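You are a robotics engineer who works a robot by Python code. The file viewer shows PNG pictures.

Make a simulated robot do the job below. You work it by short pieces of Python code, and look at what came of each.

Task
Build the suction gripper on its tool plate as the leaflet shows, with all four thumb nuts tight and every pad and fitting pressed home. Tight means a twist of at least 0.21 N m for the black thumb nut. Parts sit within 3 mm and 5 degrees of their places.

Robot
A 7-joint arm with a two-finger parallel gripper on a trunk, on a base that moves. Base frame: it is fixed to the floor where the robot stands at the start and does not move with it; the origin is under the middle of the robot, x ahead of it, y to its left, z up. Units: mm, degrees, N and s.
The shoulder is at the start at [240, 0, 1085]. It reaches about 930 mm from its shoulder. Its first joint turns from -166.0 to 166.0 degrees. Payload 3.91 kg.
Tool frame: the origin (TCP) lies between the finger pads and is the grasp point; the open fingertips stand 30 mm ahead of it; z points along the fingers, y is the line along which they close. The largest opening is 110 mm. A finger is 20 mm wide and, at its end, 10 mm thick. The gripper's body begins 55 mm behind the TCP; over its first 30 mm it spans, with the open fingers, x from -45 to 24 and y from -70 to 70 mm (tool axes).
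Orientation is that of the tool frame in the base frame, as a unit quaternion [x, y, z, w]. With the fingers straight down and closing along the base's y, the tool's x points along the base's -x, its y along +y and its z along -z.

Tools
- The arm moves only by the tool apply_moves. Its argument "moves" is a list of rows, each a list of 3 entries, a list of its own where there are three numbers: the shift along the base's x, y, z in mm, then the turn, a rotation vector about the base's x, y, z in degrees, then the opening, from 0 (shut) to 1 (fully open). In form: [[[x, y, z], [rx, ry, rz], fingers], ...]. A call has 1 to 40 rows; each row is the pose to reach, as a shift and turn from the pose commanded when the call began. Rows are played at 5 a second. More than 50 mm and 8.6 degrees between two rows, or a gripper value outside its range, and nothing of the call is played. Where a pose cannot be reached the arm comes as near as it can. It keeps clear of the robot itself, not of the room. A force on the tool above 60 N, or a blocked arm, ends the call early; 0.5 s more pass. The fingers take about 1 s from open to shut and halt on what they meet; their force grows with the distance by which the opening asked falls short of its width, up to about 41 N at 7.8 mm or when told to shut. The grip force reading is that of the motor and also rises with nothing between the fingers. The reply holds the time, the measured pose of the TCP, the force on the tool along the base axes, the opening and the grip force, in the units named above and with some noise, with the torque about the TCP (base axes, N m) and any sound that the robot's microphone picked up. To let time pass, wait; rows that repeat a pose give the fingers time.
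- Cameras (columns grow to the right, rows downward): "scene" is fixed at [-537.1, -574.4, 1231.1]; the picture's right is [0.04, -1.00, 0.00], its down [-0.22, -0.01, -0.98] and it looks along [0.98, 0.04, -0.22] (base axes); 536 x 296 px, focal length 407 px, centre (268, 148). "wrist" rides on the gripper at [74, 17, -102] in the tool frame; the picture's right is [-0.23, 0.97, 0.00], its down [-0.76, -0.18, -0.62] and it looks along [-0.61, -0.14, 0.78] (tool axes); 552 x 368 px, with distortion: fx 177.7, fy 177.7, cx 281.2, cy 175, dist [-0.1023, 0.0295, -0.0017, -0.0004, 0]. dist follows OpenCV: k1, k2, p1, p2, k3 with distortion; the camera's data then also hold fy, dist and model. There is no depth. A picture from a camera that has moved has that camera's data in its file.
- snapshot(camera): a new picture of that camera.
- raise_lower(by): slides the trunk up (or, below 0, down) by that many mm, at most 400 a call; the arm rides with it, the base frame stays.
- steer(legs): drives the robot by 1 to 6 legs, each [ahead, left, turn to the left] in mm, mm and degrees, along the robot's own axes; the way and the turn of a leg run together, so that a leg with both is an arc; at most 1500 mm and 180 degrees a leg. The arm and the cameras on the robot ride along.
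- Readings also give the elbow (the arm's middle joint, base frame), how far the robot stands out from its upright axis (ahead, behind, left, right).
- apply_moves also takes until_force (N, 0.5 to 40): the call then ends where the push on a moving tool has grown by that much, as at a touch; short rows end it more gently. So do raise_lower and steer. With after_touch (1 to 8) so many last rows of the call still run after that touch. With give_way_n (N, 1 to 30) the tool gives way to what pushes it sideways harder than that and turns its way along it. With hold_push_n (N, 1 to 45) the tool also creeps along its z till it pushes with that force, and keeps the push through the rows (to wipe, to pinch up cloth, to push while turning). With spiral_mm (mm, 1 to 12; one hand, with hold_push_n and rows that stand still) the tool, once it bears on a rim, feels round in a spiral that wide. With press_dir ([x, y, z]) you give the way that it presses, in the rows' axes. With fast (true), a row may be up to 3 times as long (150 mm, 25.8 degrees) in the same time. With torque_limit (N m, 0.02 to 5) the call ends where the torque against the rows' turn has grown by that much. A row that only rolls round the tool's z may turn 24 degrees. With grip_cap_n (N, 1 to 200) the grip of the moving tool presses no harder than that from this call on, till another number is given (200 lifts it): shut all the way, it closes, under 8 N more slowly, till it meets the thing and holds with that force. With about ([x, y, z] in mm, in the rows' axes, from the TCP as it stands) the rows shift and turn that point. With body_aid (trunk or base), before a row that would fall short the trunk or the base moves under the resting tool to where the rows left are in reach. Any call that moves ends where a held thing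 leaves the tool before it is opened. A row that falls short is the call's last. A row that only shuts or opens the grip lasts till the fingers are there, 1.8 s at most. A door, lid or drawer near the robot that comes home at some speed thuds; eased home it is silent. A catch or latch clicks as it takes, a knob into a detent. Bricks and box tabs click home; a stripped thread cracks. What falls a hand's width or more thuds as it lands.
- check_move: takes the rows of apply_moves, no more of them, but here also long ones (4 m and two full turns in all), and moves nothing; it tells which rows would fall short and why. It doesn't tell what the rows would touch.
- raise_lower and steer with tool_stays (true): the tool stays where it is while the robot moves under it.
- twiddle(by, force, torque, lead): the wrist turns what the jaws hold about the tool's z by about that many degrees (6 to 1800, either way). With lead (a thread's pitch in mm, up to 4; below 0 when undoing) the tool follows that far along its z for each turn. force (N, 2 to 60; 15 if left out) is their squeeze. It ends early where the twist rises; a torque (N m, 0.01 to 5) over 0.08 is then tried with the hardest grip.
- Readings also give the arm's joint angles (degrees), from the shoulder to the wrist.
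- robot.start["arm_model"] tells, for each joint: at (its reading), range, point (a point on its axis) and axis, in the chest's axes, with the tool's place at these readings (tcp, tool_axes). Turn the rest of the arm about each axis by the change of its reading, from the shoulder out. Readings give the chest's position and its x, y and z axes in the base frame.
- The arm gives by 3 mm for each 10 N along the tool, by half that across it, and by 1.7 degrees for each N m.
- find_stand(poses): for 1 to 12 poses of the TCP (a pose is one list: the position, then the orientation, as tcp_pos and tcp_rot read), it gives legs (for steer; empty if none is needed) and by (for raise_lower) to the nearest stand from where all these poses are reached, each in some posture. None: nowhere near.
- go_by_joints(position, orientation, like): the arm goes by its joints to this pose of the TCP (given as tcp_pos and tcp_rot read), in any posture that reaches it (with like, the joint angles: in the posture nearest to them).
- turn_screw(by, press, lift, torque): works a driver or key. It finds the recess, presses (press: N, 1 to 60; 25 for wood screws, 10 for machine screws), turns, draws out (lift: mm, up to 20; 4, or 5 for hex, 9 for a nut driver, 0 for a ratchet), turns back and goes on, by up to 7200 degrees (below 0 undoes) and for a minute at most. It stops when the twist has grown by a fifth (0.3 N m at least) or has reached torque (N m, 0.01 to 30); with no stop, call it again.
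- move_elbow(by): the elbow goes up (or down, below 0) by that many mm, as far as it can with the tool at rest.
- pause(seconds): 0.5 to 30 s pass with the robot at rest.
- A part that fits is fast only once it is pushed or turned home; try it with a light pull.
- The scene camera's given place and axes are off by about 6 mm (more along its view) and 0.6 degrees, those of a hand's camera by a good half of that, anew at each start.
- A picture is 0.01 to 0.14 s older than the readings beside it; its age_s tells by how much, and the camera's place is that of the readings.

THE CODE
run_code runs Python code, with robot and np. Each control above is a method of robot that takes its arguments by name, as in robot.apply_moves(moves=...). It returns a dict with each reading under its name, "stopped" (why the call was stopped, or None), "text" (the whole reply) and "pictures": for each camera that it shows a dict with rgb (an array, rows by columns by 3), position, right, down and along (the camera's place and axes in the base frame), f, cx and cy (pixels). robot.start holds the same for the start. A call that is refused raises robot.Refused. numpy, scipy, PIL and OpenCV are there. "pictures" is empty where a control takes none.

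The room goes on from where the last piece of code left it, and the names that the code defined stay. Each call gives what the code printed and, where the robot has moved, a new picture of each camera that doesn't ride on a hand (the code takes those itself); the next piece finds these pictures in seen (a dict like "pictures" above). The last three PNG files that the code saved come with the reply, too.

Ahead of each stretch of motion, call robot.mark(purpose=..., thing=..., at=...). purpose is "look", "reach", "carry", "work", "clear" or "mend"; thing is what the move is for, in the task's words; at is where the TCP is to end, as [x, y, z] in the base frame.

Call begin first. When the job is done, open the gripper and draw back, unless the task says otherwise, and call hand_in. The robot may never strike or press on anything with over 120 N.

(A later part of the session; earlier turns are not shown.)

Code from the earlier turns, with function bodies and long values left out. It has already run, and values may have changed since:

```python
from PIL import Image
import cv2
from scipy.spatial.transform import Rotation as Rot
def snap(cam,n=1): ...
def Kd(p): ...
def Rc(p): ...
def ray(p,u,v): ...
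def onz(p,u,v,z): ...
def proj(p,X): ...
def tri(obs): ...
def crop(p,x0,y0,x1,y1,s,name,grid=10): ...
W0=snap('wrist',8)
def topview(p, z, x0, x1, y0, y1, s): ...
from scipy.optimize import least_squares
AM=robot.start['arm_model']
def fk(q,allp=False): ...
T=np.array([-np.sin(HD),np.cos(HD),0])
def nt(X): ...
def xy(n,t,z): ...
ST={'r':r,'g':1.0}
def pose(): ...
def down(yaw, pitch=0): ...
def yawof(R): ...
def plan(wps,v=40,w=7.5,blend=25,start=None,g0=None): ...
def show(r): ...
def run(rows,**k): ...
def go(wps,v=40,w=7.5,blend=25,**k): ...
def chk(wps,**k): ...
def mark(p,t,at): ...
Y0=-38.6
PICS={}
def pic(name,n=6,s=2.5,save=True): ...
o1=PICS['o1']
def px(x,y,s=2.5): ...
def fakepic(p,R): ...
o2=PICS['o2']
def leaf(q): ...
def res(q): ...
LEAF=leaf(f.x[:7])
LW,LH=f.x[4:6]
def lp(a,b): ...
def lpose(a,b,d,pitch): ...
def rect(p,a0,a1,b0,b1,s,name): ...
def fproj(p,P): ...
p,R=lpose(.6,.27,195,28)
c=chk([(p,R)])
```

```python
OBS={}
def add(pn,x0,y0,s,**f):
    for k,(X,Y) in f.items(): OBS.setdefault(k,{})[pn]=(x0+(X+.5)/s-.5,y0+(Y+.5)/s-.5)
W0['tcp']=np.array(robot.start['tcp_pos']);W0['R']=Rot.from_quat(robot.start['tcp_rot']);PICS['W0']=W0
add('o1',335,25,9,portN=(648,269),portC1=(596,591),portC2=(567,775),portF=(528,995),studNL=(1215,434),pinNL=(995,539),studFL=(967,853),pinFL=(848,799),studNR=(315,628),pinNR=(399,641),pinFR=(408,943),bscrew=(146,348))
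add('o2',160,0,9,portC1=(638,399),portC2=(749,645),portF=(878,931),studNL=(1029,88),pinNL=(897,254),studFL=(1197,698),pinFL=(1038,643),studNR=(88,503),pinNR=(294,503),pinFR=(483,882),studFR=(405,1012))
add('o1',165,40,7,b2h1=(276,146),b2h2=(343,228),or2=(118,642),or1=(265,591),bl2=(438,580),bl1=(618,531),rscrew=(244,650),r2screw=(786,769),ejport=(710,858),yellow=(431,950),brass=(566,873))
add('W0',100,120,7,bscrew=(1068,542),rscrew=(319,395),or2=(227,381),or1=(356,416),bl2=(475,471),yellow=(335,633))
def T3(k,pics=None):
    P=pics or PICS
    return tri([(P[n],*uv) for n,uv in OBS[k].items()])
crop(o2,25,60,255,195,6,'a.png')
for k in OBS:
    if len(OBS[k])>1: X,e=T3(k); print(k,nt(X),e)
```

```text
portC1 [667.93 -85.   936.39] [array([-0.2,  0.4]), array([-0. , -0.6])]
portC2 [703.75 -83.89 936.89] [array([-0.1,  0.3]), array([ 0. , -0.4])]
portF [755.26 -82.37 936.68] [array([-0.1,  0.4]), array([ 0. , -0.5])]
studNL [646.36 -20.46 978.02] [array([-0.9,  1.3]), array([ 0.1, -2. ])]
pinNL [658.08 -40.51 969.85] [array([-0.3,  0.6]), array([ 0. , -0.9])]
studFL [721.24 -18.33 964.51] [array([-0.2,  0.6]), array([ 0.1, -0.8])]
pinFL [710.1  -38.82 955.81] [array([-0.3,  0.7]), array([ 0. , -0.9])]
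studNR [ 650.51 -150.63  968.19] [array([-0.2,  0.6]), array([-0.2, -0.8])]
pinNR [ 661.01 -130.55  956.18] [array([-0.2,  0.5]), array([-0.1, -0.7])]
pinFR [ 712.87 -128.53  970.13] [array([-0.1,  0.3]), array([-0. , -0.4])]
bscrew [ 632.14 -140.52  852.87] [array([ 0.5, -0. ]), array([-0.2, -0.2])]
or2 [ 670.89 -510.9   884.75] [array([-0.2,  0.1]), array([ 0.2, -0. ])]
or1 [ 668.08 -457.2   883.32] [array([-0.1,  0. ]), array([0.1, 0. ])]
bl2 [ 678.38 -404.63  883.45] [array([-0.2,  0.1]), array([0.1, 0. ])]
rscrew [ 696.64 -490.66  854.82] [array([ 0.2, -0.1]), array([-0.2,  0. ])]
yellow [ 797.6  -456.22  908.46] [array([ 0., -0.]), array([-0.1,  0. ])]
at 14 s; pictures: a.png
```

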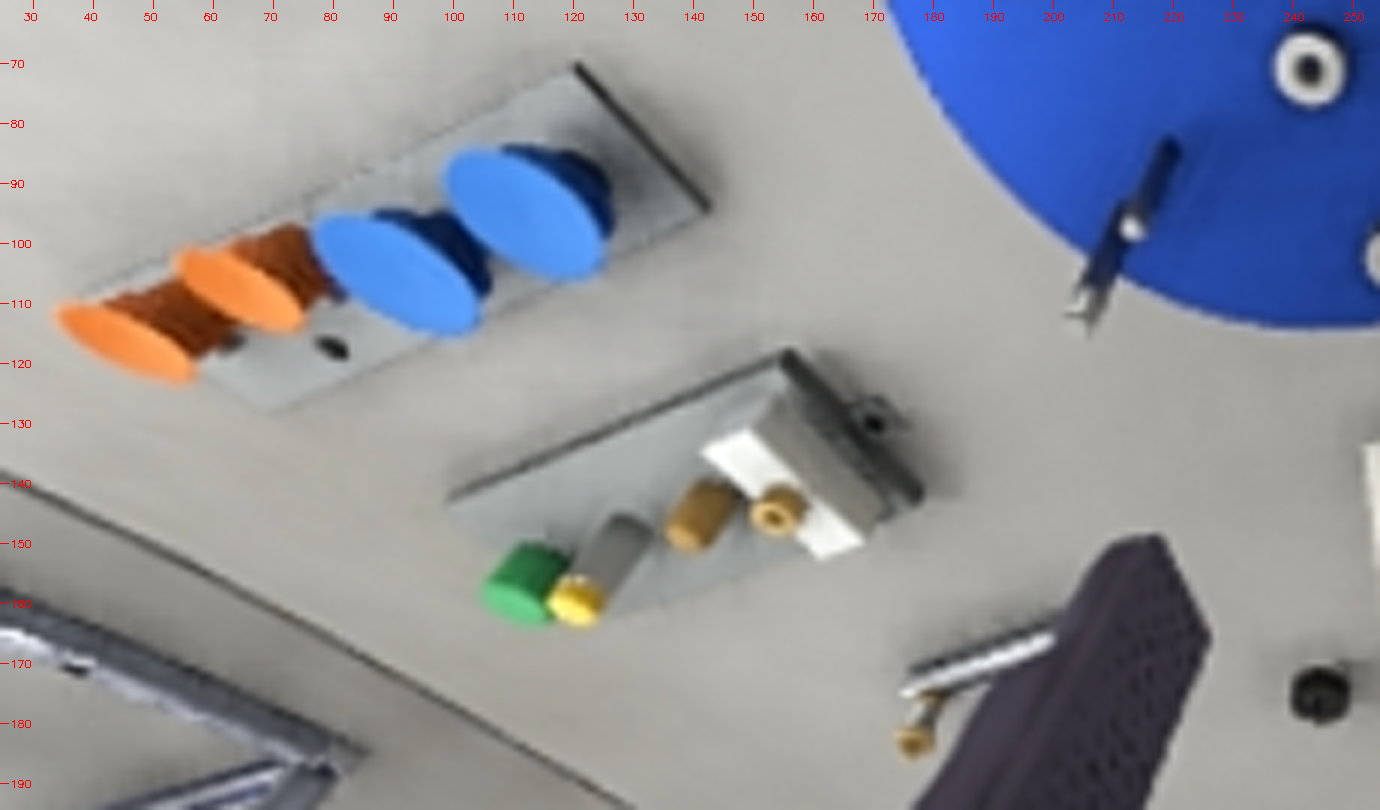

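```python
add('o2',25,60,6,ejport=(774,516),r2screw=(874,423),rscrew=(332,348),yellow=(575,606),brass=(689,534),bl1=(524,214),bl2=(397,277),or1=(239,290),or2=(124,343),green=(519,597),nut4=(1320,699))
add('W0',100,120,7,green=(260,566))
for k in ['ejport','r2screw','rscrew','yellow','brass','bl1','bl2','or1','or2','green']:
    X,e=T3(k); print(k,nt(X),e)
ej=T3('ejport')[0]
wps=[(xy(810,-10,1065),down(-38,10)),(xy(735,-170,1060),down(-37,0),.7)]
c=chk(wps+[(ej+[0,0,60],down(-37),.45),(ej+[0,0,0],)])
mark('reach','white block',ej)
go(wps); pic('o3');
```

```text
ejport [ 793.11 -352.81  895.97] [array([-0. ,  0.5]), array([-0.1, -0.6])]
r2screw [ 793.92 -326.06  850.24] [array([-0. ,  0.2]), array([-0. , -0.2])]
rscrew [ 697.54 -491.25  854.26] [array([0.2, 0.1]), array([-0.3,  0. ]), array([-0.1, -0.4])]
yellow [ 798.05 -456.41  907.88] [array([ 0.1, -0.1]), array([-0. , -0.1]), array([-0.1,  0.1])]
brass [ 796.7  -408.58  882.52] [array([-0. ,  0.3]), array([-0. , -0.3])]
bl1 [ 678.32 -347.53  881.76] [array([-0. ,  0.2]), array([-0.1, -0.3])]
bl2 [ 680.02 -405.41  882.22] [array([-0.1,  0.6]), array([0., 0.]), array([-0.2, -0.6])]
or1 [ 669.32 -457.94  882.11] [array([0. , 0.4]), array([ 0.1, -0.1]), array([-0.3, -0.3])]
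or2 [ 672.18 -511.86  883.56] [array([-0. ,  0.4]), array([ 0.1, -0.1]), array([-0.4, -0.4])]
green [ 797.84 -505.25  885.46] [array([ 0.2, -0.3]), array([-0.3,  0.2])]
17 every row is in reach
t 17.1 tcp [ 468.7 -590.9 1062.4] yaw -36.8 z [-0.002, 0.001, -1.0] F [-0.3, 0.4, 0.1] T [0.0, -0.04, 0.01] w 82.1 0.0 
   q [-29.8, 96.7, 77.7, 116.5, 78.4, 97.8, 90.8] elb [651.8, -285.5, 1211.1]  
   > joints allow a turn about the tool's z of: [80.0, -270.0]
at 17 s; pictures: scene, w.png
```

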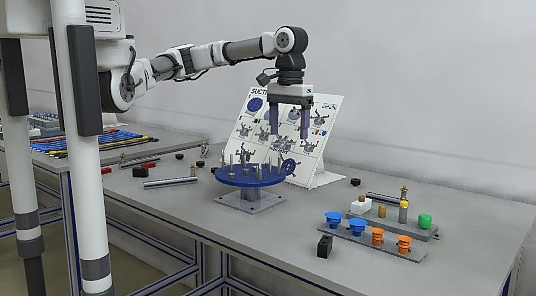

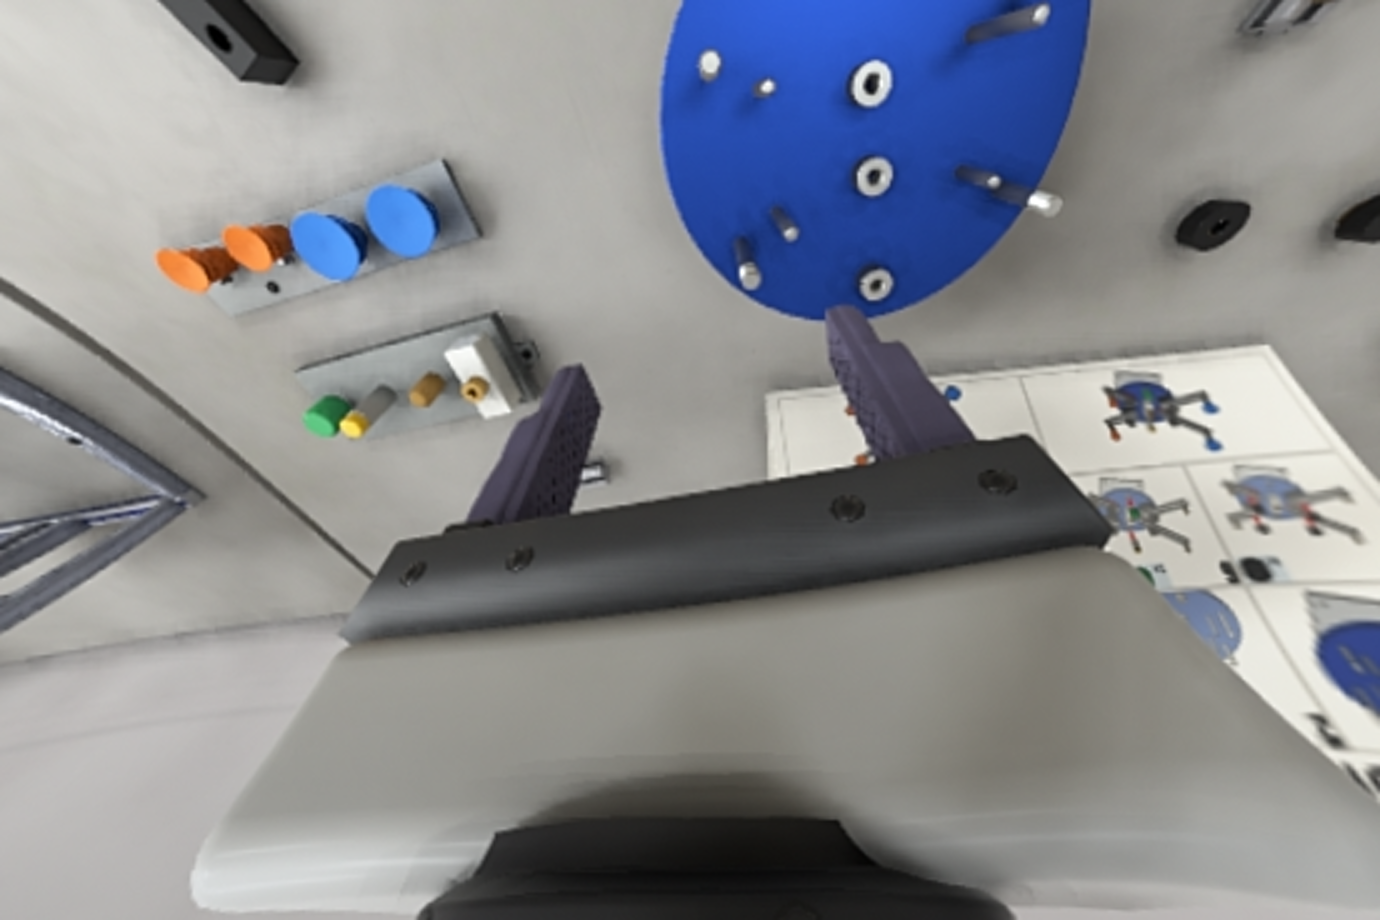

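```python
go([(ej+[0,0,110]+T*40,down(-38),.5),(ej+[0,0,55],down(-38.6),.42)]); q=pic('e1')
crop(PICS['o3'],255,0,440,135,7,'a.png')
crop(PICS['o3'],55,55,245,185,7,'b.png')
```

```text
t 19.5 tcp [ 397.9 -771.6  948.7] yaw -38.5 z [0.001, 0.002, -1.0] F [-0.7, -0.2, 1.3] T [0.02, 0.0, 0.0] w 50.8 0.0 
   q [0.4, 90.3, 91.3, 84.6, 89.6, 88.7, 95.6] elb [563.0, -451.4, 1158.5]  
   > joints allow a turn about the tool's z of: [70.0, -260.0]
at 20 s; pictures: scene, w.png, a.png, b.png
```

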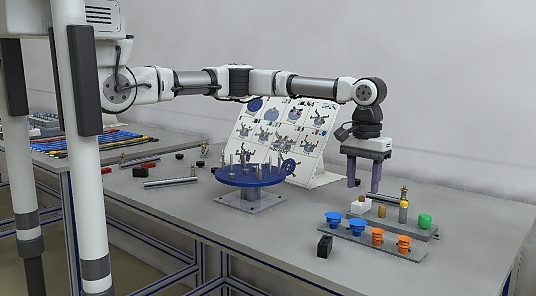

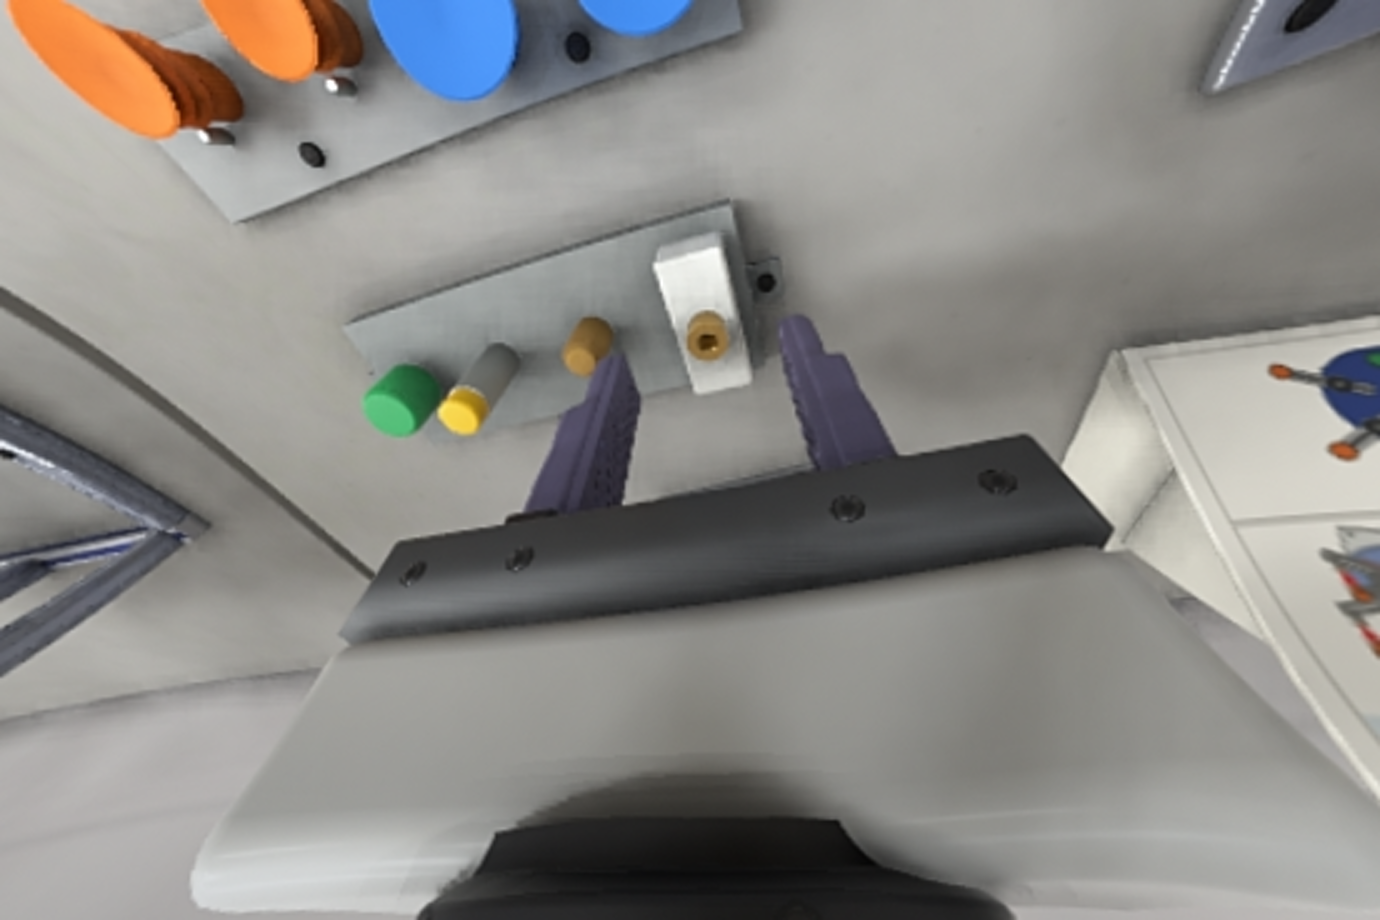

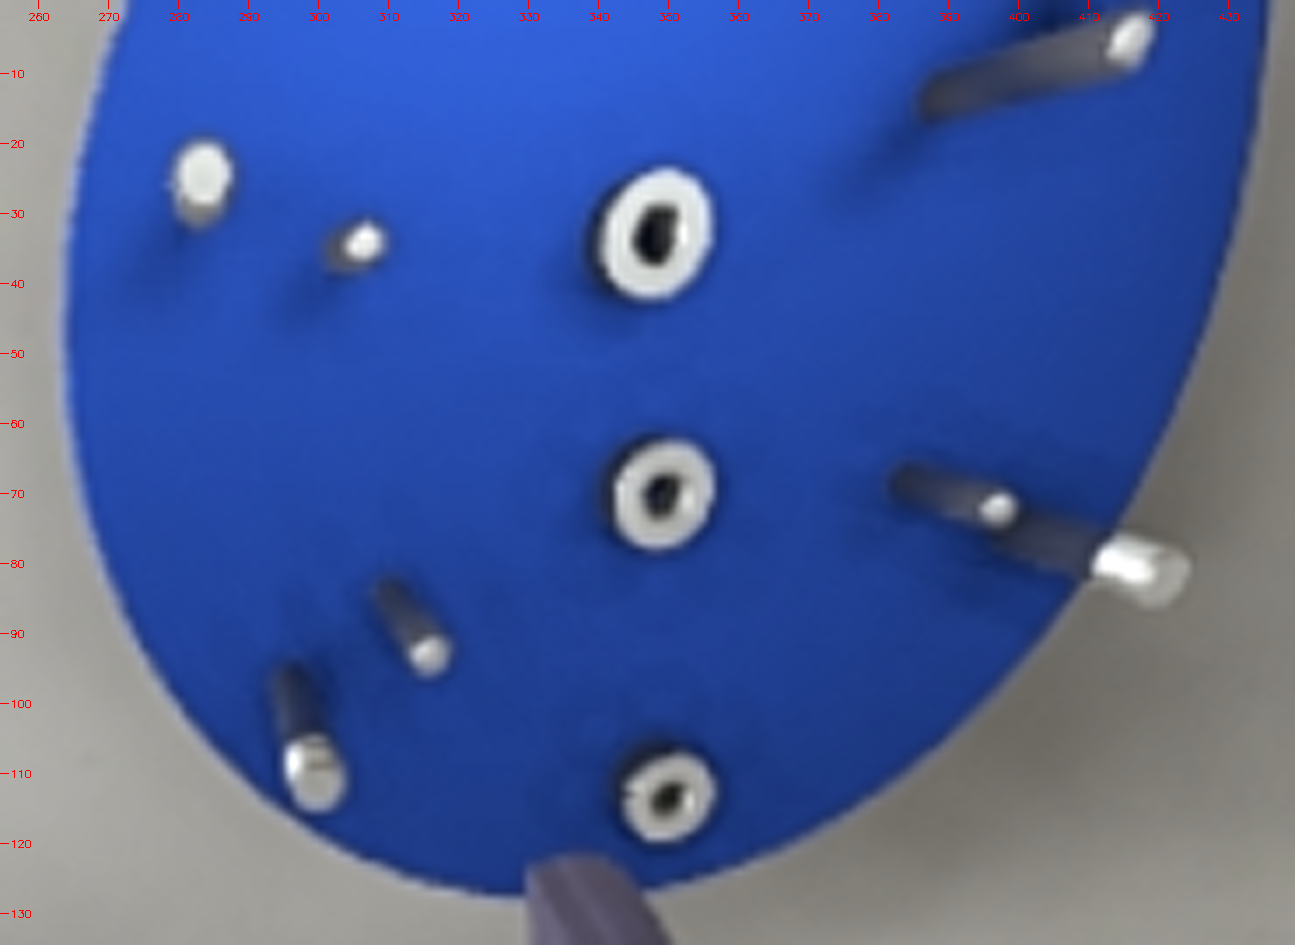

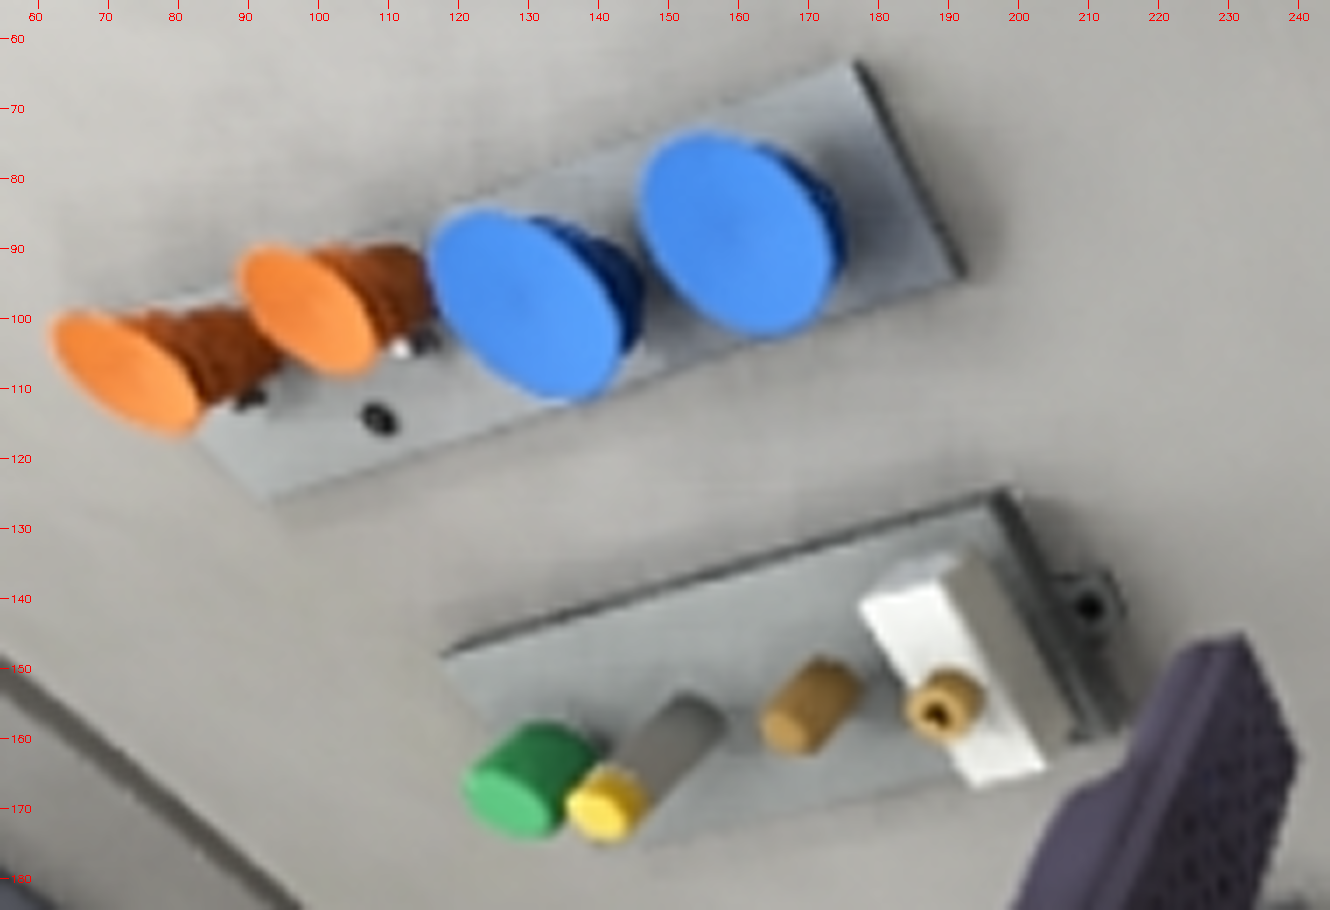

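```python
add('o3',255,0,7,portC1=(656,234),portC2=(664,494),portF=(670,797),pinNL=(1132,38),studFL=(1162,576),pinFL=(998,508),studNR=(203,173),pinNR=(366,241),pinFR=(430,656),studFR=(319,787))
add('o3',55,55,7,ejport=(937,713),r2screw=(1089,607),rscrew=(379,419),yellow=(599,812),brass=(788,729),green=(508,801),ejc1=(859,603),ejc2=(940,581),ejc3=(1046,770),ejc4=(973,788),r1c=(855,62),r1d=(962,273))
add('o1',165,40,7,ejc1=(647,777),ejc2=(718,764),ejc3=(771,899),ejc4=(703,913))
add('o2',25,60,6,ejc1=(700,450),ejc2=(751,429),ejc3=(864,543),ejc4=(821,560))
e1=pic('e1',10,save=False)
crop(e1,215,70,350,185,9,'a.png')
crop(e1,110,0,310,185,6,'b.png')
print(e1['position'],e1['tcp'], e1['R'].inv().apply(e1['position']-e1['tcp']))
for k,p in PICS.items(): print(k,p['R'].inv().apply(p['position']-p['tcp']),p['R'].inv().apply(p['along']).round(4).tolist(),p['R'].inv().apply(p['right']).round(4).tolist())
```

```text
[ 350.9 -711.6 1050.1] [ 397.9 -771.6  948.7] [  74.21   17.84 -101.32]
o1 [  74.17   17.28 -101.03] [-0.6071, -0.141, 0.782] [-0.2284, 0.9736, -0.002]
o2 [  75.56   17.22 -101.34] [-0.6054, -0.143, 0.783] [-0.2278, 0.9737, 0.0019]
l1 [  73.11   18.08 -100.86] [-0.6055, -0.1427, 0.783] [-0.227, 0.974, 0.0018]
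l2 [  73.17   16.54 -100.42] [-0.6065, -0.141, 0.7824] [-0.2271, 0.9738, -0.0005]
l3 [  73.84   17.84 -101.66] [-0.6086, -0.1419, 0.7808] [-0.2261, 0.9741, 0.0007]
W0 [  73.17   16.55 -100.77] [-0.6073, -0.1439, 0.7813] [-0.2282, 0.9736, 0.0018]
o3 [  74.     17.74 -100.17] [-0.6072, -0.1451, 0.7812] [-0.2292, 0.9734, 0.0026]
e1 [  74.21   17.84 -101.32] [-0.6066, -0.1429, 0.7821] [-0.2286, 0.9735, 0.0005]
at 20 s; pictures: a.png, b.png
```

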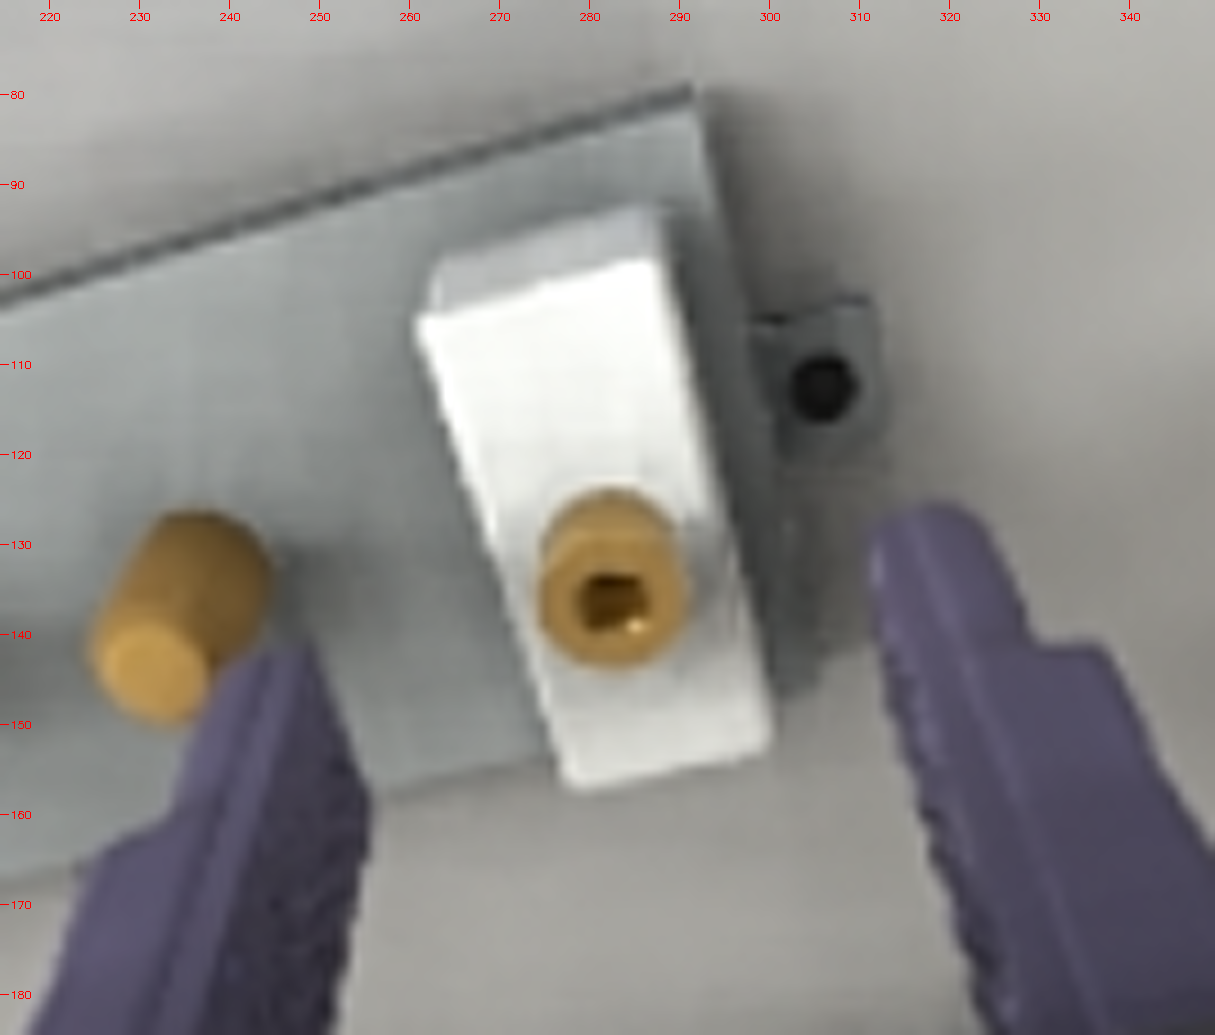

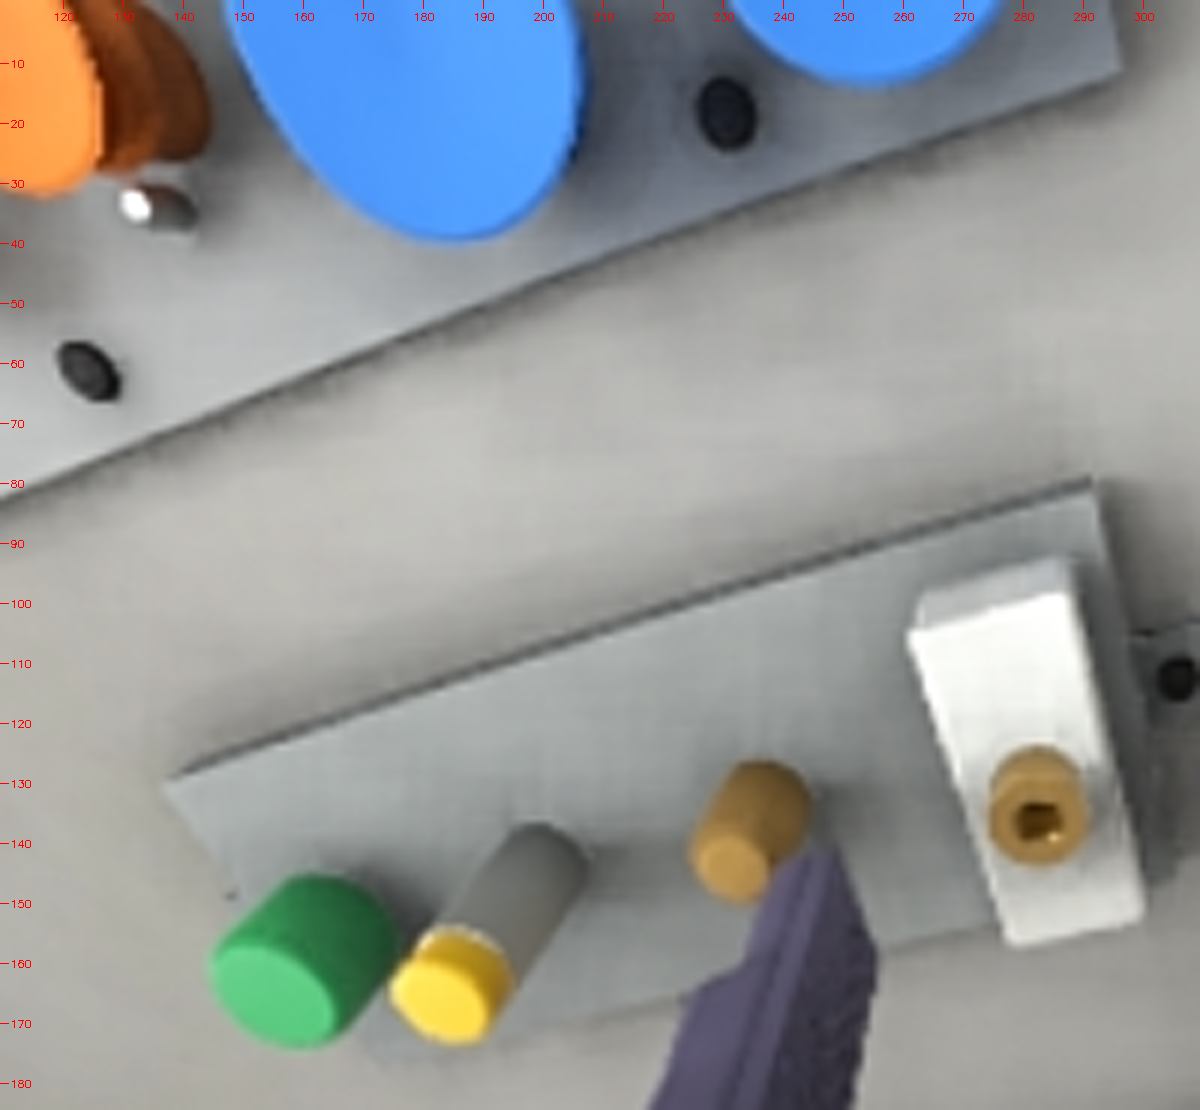

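```python
add('e1',215,70,9,ejport=(614,599),r2screw=(823,388),ejc1=(415,316),ejc2=(656,256),ejc3=(773,747),ejc4=(566,793),brass=(153,673))
add('e1',110,0,6,rscrew=(89,371),yellow=(442,1000),green=(273,997),r1d=(1121,68))
crop(o1,165,130,245,215,12,'a.png',5)
crop(o1,330,105,420,190,12,'b.png',5)
# automatic matches on the leaflet through its rectified views
def rectim(p,s=1.5):
    A,B=np.meshgrid(np.arange(-.02,1.02,1/s/LW),np.arange(1.02,-.02,-1/s/LH))
    P=LEAF[3]+A[...,None]*(LEAF[0]-LEAF[3])+B[...,None]*(LEAF[1]-LEAF[0])
    uv=fproj(p,P.reshape(-1,3)).reshape(A.shape+(2,)).astype('f4')
    im=cv2.remap(p['rgb'],uv[...,0],uv[...,1],cv2.INTER_CUBIC)
    ok=(uv[...,0]>3)&(uv[...,0]<548)&(uv[...,1]>3)&(uv[...,1]<(245-uv[...,0]*0.17-0))
    for poly in ([(160,220),(205,143),(222,143),(232,166),(212,220)],[(342,113),(362,113),(390,130),(425,175),(370,190),(342,150)]):
        m=np.zeros((368,552),'u1');cv2.fillPoly(m,[np.array(poly)],1); ok&=cv2.remap(m,uv[...,0],uv[...,1],cv2.INTER_NEAREST)==0
    return cv2.GaussianBlur(im,(0,0),1.3).astype('f4'),uv,ok
RI={k:rectim(PICS[k]) for k in ('l1','l2','l3','o2','o3','o1')}
from scipy.ndimage import map_coordinates
cnt=0
for ref in ('l2','l3'):
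  im,uv,ok=RI[ref]; g=im.mean(2); mk=cv2.erode(ok.astype('u1'),np.ones((41,41)))
  for c in cv2.goodFeaturesToTrack(g,25,.03,30,mask=mk,blockSize=11)[:,0]:
    x,y=int(c[0]),int(c[1]); h=14
    if min(x,y)<30 or x>g.shape[1]-31 or y>g.shape[0]-31: continue
    o={ref:tuple(uv[y,x])}
    for k,(i2,u2,k2) in RI.items():
        if k==ref or not k2[y-h-4:y+h+5,x-h-4:x+h+5].all(): continue
        m=cv2.matchTemplate(i2[y-h-14:y+h+15,x-h-14:x+h+15],im[y-h:y+h+1,x-h:x+h+1],cv2.TM_CCOEFF_NORMED)
        j,i=np.unravel_index(m.argmax(),m.shape)
        if m.max()<.9 or min(i,j)==0 or max(i,j)==28: continue
        dx=.5*(m[j,i-1]-m[j,i+1])/(m[j,i-1]-2*m[j,i]+m[j,i+1]); dy=.5*(m[j-1,i]-m[j+1,i])/(m[j-1,i]-2*m[j,i]+m[j+1,i])
        o[k]=tuple(map_coordinates(u2[...,a],[[y+j-14+dy],[x+i-14+dx]],order=1)[0] for a in (0,1))
    if len(o)>=2: OBS['L%d'%cnt]=o; cnt+=1
print(cnt,[len(OBS['L%d'%i]) for i in range(cnt)])
```

```text
34 [2, 2, 2, 2, 2, 2, 3, 2, 2, 2, 3, 3, 3, 2, 2, 3, 2, 2, 3, 2, 3, 3, 3, 2, 3, 2, 2, 2, 4, 3, 2, 3, 3, 3]
at 20 s; pictures: a.png, b.png
```

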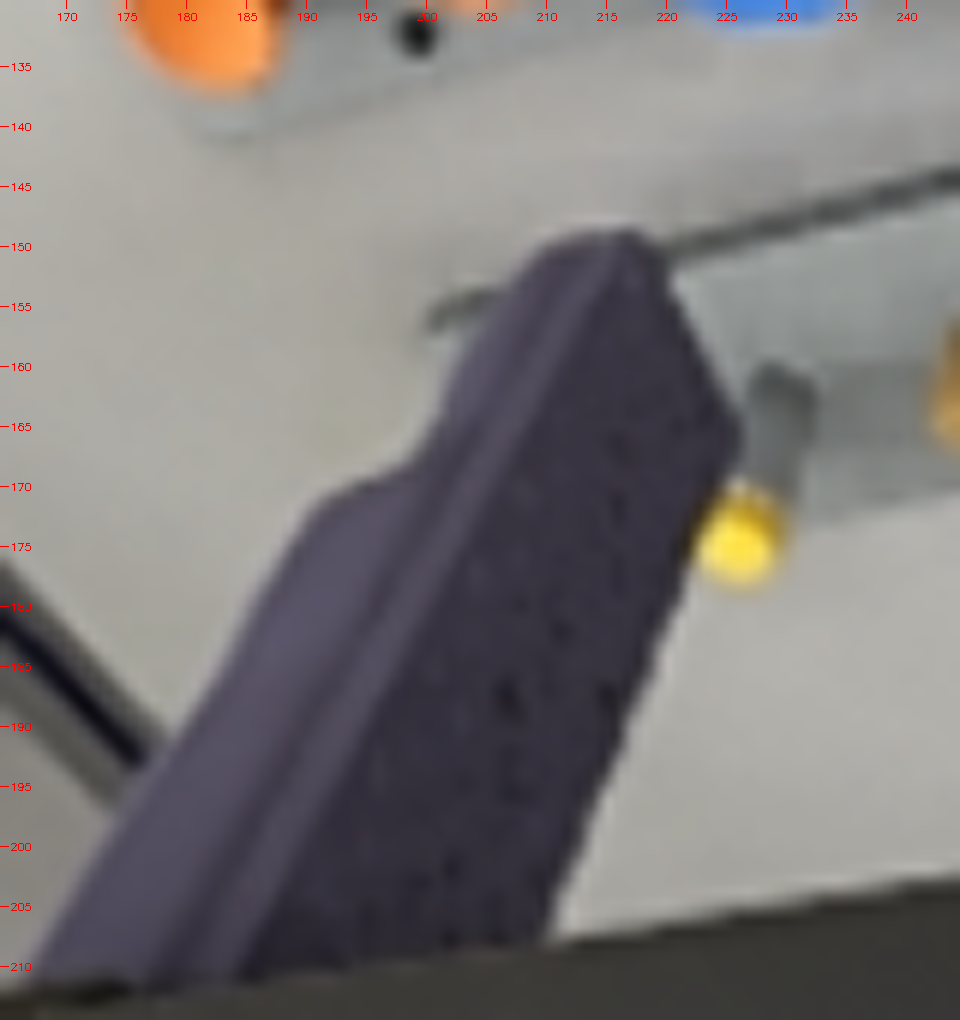

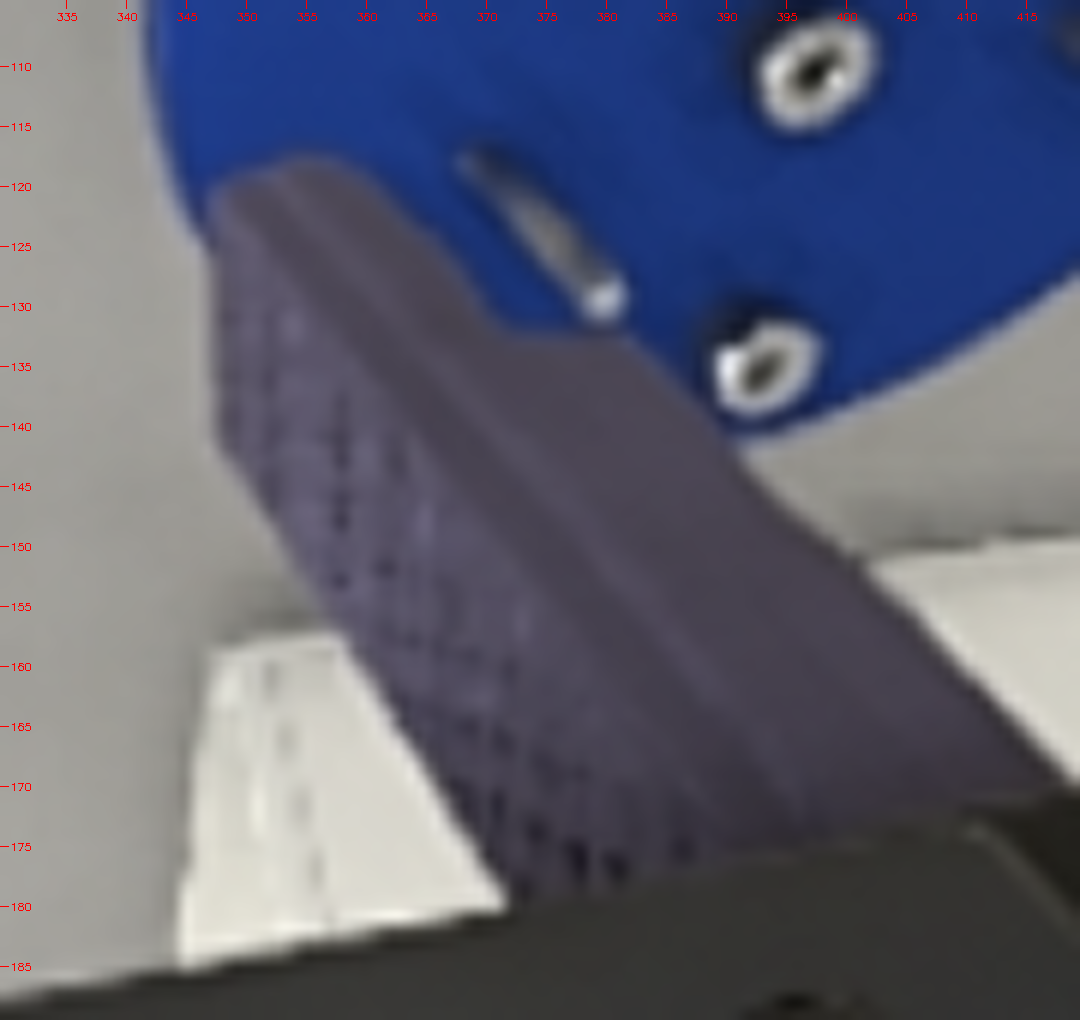

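```python
from scipy.sparse import lil_matrix
Rt0=Rot.from_matrix(np.array(AM['tool_axes']).T)
MR=Rt0.inv()*Rot.from_matrix(Rc(W0).T)      # camera axes in the tool
MT=np.array([74,17.2,-101.6])
def toolpose(p):
    R=Rot.from_matrix(Rc(p).T)*MR.inv(); return p['position']-R.apply(MT),R
RAW={k:dict(v) for k,v in PICS.items()}
CAL=np.zeros(8)
def calib(p,c=None,tp=None):
    c=CAL if c is None else c
    t,R=tp or toolpose(p); q=dict(p); q['tcp']=t;q['R']=R
    M=(R*Rot.from_rotvec(np.radians(c[3:6]))*MR).as_matrix()
    q['position']=t+R.apply(MT+c[:3]); q['right'],q['down'],q['along']=M.T
    q['cx']=p['cx']+c[6]; q['cy']=p['cy']+c[7]
    return q
FING=[((10,-55,30),(219.1,148.9)),((-10,-55,30),(226.6,165.5)),((10,55,30),(346.7,120.0)),((-10,55,30),(347.5,141.6))]
def BA(wf=1.,skip=(),wc=.2):
    keys=[k for k in OBS if len(OBS[k])>1 and k not in skip]
    def f(c):
        P={n:calib(p,c) for n,p in RAW.items()}; e=[]
        for k in keys:
            ob=OBS[k]; A=np.zeros((3,3));b=np.zeros(3)
            for n,uv in ob.items():
                r=Rc(P[n]).T@und(uv[0]-c[6],uv[1]-c[7]); r/=np.linalg.norm(r); M=(np.eye(3)-np.outer(r,r))*WT[k][n];A+=M;b+=M@P[n]['position']
            X=np.linalg.solve(A,b)
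            for n,uv in ob.items(): e.append((fproj(P[n],X)[0]-uv)/.3)
        q=calib(RAW['o1'],c,(np.zeros(3),Rot.identity()))
        for X,uv in FING: e.append((fproj(q,X)[0]-uv)/.7*wf)
        e.append(c/np.array([3,3,3,.4,.4,.4,wc,wc])); return np.concatenate(e)
    WT={k:{n:1e4/np.sum((T3(k)[0]-PICS[n]['position'])**2) for n in OBS[k]} for k in keys}
    s=least_squares(f,CAL,loss='soft_l1',diff_step=None); J=s.jac
    print('cal',s.x,'sd',np.sqrt(np.diag(np.linalg.inv(J.T@J))),'rms',np.sqrt(np.mean(s.fun**2))*.3,'fing',s.fun[-16:-8]*.7/wf)
    return s.x
_K,_d=Kd(W0)
def und(u,v): return np.append(cv2.undistortPointsIter(np.array([[[u,v]]],float),_K,_d,None,None,(3,30,1e-8))[0,0],1)
c1=BA(1e-3); c2=BA(1.); c3=BA(1e-3,wc=2)
```

```text
cal [-1.97  0.23 -5.19 -0.2   0.06  0.26 -0.06 -0.03] sd [0.5  0.83 0.3  0.05 0.07 0.03 0.17 0.19] rms 0.2420589927313889 fing [-1.88 -1.86 -0.17 -0.52 -2.59 -0.99 -2.77 -0.81]
cal [-1.15 -0.98 -4.96 -0.18  0.08  0.27 -0.13 -0.14] sd [0.31 0.49 0.29 0.05 0.08 0.03 0.19 0.23] rms 0.25120987418536633 fing [-0.32 -1.32  1.28 -0.02 -0.99 -0.31 -1.29 -0.21]
cal [-1.82  0.15 -4.97 -0.19  0.15  0.27 -0.17 -0.29] sd [0.56 0.86 0.51 0.07 0.17 0.04 0.28 0.56] rms 0.24132360414977433 fing [-1.8  -1.63 -0.11 -0.29 -2.45 -0.73 -2.64 -0.57]
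at 20 s; pictures: none, as the robot has not moved
```

```python
CAL=c2
def recal():
    for n,p in RAW.items(): PICS[n]=calib(p)
recal()
def pic(name,n=6,s=2.5,save=True):
    RAW[name]=snap('wrist',n); p=PICS[name]=calib(RAW[name])
    if save: Image.fromarray(cv2.resize(p['rgb'],None,fx=s,fy=s,interpolation=cv2.INTER_CUBIC)).save('w.png')
    return p
def pose(): return toolpose(robot.snapshot(camera='wrist')['pictures']['wrist'])
def T3(k):
    ob=[(PICS[n],*uv) for n,uv in OBS[k].items()]; X,e=tri(ob)
    s=least_squares(lambda X:np.concatenate([fproj(p,X)[0]-(u,v) for p,u,v in ob]),X); return s.x,s.fun.round(1)
PT={}
for k in OBS:
    if len(OBS[k])>1 and k[0]!='L': X,e=T3(k); PT[k]=X; print(k,nt(X),e)
print(nt(pose()[0]),yawof(pose()[1]))
```

```text
portC1 [668.19 -85.18 941.91] [ 0.  -0.3 -0.1  0.2  0.   0.1]
portC2 [703.95 -84.2  942.31] [ 0.1 -0.4 -0.1  0.2  0.   0.1]
portF [755.67 -82.81 942.01] [ 0.1 -0.1  0.   0.1 -0.1  0. ]
studNL [647.19 -20.85 984.59] [-0.1  0.8  0.  -0.5]
pinNL [658.75 -40.65 975.93] [ 0.3 -0.   0.2  0.2 -0.3 -0.2]
studFL [721.75 -18.61 971.54] [ 0.7  0.3  0.3  0.2 -0.6 -0.3]
pinFL [710.72 -39.23 961.63] [ 0.1  0.2  0.  -0.1 -0.1 -0. ]
studNR [ 650.47 -150.48  973.75] [ 0.3 -0.2 -0.1 -0.1 -0.2  0.2]
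pinNR [ 661.19 -130.33  961.78] [ 0.4 -0.2  0.2  0.1 -0.3  0. ]
pinFR [ 713.33 -128.97  975.18] [ 0.  -0.2  0.1  0.4 -0.1 -0.2]
bscrew [ 633.43 -140.68  856.76] [ 0.   0.  -0.1 -0. ]
studFR [ 726.14 -148.32  983.05] [ 0.5  1.  -0.3 -0.8]
or2 [ 671.03 -512.42  886.78] [-0.2  0.   0.3 -0.1 -0.   0.2]
or1 [ 668.35 -458.39  885.56] [-0.1 -0.1  0.3 -0.1 -0.   0.2]
bl2 [ 679.36 -405.8   885.89] [-0.2  0.2  0.2  0.1  0.  -0.1]
bl1 [ 677.6  -347.34  886.25] [ 0.  -0.3  0.   0.2]
rscrew [ 695.88 -491.03  858.55] [ 0.1 -0.3 -0.   0.2 -0.3 -0.  -0.  -0.1  0.1  0.2]
r2screw [ 792.57 -325.78  855.45] [ 0.1 -0.3 -0.2  0.1  0.1 -0.  -0.   0.1]
ejport [ 792.91 -353.53  900.86] [-0.1  0.5 -0.1  0.2  0.3 -0.2 -0.1 -0.2]
yellow [ 795.96 -457.7   911.92] [-0.4 -0.6 -0.1 -0.1 -0.7  0.3  0.2 -0.   0.4  0.2]
brass [ 796.17 -410.36  886.28] [-0.5  0.  -0.3  0.2  0.4  0.1  0.1 -0.2]
green [ 797.77 -509.38  889.8 ] [-0.5  0.8 -1.2  0.4  0.4 -0.1  0.5 -0.6]
ejc1 [ 763.67 -367.36  887.75] [-0.2 -0.4 -0.1  0.4 -0.1 -0.5  0.2  0.3]
ejc2 [ 763.26 -342.05  888.49] [ 0.1 -0.1  0.   0.  -0.3 -0.1  0.   0.1]
ejc3 [ 821.35 -340.28  891.02] [ 0.1 -0.1 -0.4 -0.4 -0.1  0.1  0.2  0.2]
ejc4 [ 824.04 -366.47  888.  ] [-0.1 -0.2 -0.2 -0.5 -0.1 -0.2  0.2  0.4]
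r1d [ 701.02 -319.09  853.24] [-0.2 -0.2  0.1  0.1]
[ 792.02 -354.3   948.36] -38.63570818442054
at 20 s; pictures: none, as the robot has not moved
```

```python
def circ(c,r,n=40):
    a=np.linspace(0,2*np.pi,n+1); return np.array(c)+np.stack([r*np.cos(a),r*np.sin(a),0*a],1)
def rectl(c,yaw,l,w):
    u=np.array([np.cos(np.radians(yaw)),np.sin(np.radians(yaw)),0]);v=np.array([-u[1],u[0],0])
    P=np.array([c+u*a*l/2+v*b*w/2 for a,b in((-1,-1),(1,-1),(1,1),(-1,1),(-1,-1))])
    return np.concatenate([np.linspace(P[i],P[i+1],8) for i in range(4)])
def over(p,lines,name='a.png',box=None,s=None,m=14,gain=1,col=(255,0,0)):
    U=[fproj(p,l) for l in lines]
    if box is None:
        A=np.concatenate(U); box=(max(0,int(A[:,0].min()-m)),max(0,int(A[:,1].min()-m)),min(552,int(A[:,0].max()+m)),min(368,int(A[:,1].max()+m)))
    x0,y0,x1,y1=box; s=s or int(min(14,1000/(y1-y0),1400/(x1-x0)))
    im=p['rgb'][y0:y1,x0:x1]
    if gain!=1: im=(255*(im/255.)**(1/gain)).astype('u1')
    im=cv2.resize(im,None,fx=s,fy=s,interpolation=cv2.INTER_CUBIC).copy()
    for u in U:
        q=((u-[x0,y0]+.5)*s-.5)
        if len(q)==1: cv2.drawMarker(im,tuple(int(a) for a in q[0].round()),col,cv2.MARKER_CROSS,10,1)
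        else: cv2.polylines(im,[(q*16).round().astype(np.int32)],False,col,1,cv2.LINE_AA,4)
    Image.fromarray(im).save(name); print(name,'origin',x0,y0,'scale',s)
def fingers(p,w):
    L=[]
    for sg in(-1,1):
        L.append(p['tcp']+p['R'].apply([(10,sg*w/2,-10),(10,sg*w/2,30),(-10,sg*w/2,30),(-10,sg*w/2,-10)]))
    return L
ej=PT['ejport']; YP=Y0+1.6
e1=PICS['e1']
over(e1,[circ(ej,7.5),circ(ej,3.2),rectl(ej-[0,0,12],YP,60,24),rectl(ej-[0,0,34],YP,60,24)]+fingers(e1,46.2))
over(PICS['o3'],[circ(ej,7.5),circ(ej,3.2),rectl(ej-[0,0,12],YP,60,24),rectl(ej-[0,0,34],YP,60,24)],'b.png')
```

```text
a.png origin 231 77 scale 8
b.png origin 163 117 scale 14
at 20 s; pictures: a.png, b.png
```

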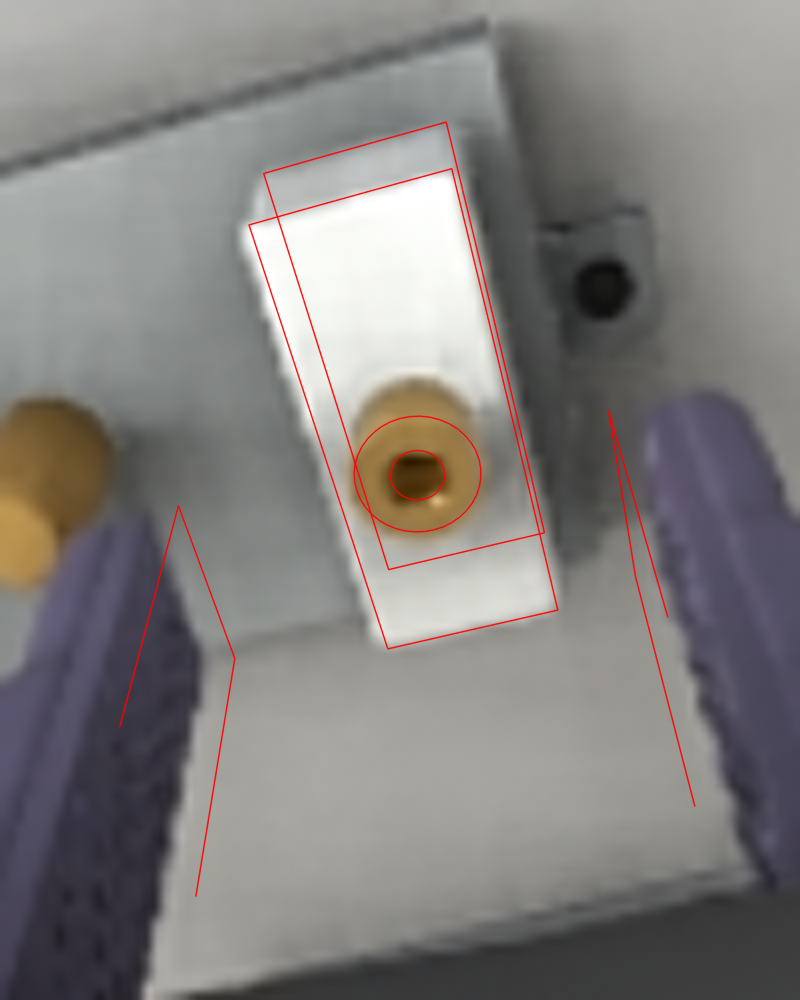

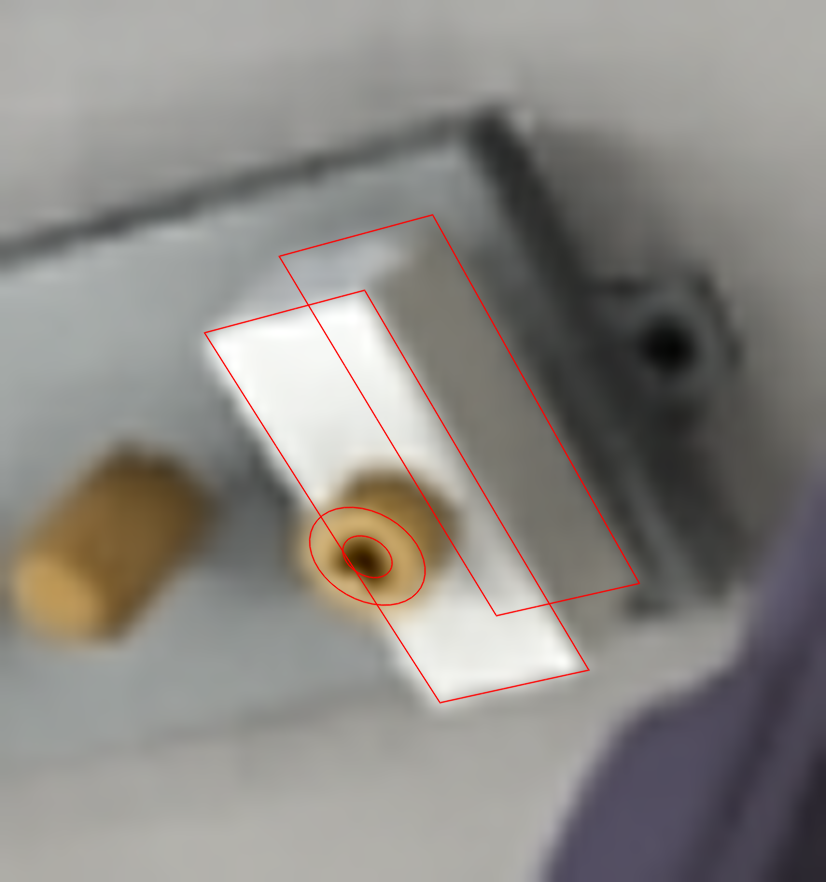

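```python
def show(r):
    p,R=pose()
    print('t',r['time'],'nt',nt(p),'yaw %.2f'%yawof(R),'z',R.apply([0,0,1]).round(3).tolist(),'F',r['force'],'T',r['torque'],'w',r['grip_width'],r['grasp_force'],'\n   q',r['joint angles'],'elb',nt(r['elbow']).round(),'STOP' if r['stopped'] else '',r['stopped'] or '')
    known=('time','tcp_','force:','torque:','grip_w','grasp_f','joint a','elbow:','trunk t','robot x','stands','chest','joints allow')
    for l in r['text'].split('\n'):
        if l and not l.startswith(known): print('   >',l)
g=np.array([ej[0],ej[1],903.])
mark('reach','white block',g)
go([(g,down(YP),.38)],v=18); print(nt(g))
q=pic('e2'); over(q,[circ(ej,7.5),circ(ej,3.2),rectl(ej-[0,0,12],YP,60,24),rectl(ej-[0,0,32],YP,60,24)]+fingers(q,ST['r']['grip_width']))
```

```text
t 20.9 nt [ 795.07 -353.96  902.66] yaw -37.17 z [-0.0, -0.001, -1.0] F [-0.5, 0.1, -0.1] T [0.01, 0.01, 0.01] w 43.1 0.2 
   q [0.4, 87.1, 94.4, 83.9, 92.6, 85.2, 94.6] elb [ 719.    3. 1140.]  
[ 792.91 -353.53  903.  ]
a.png origin 233 88 scale 8
at 21 s; pictures: scene, w.png, a.png
```

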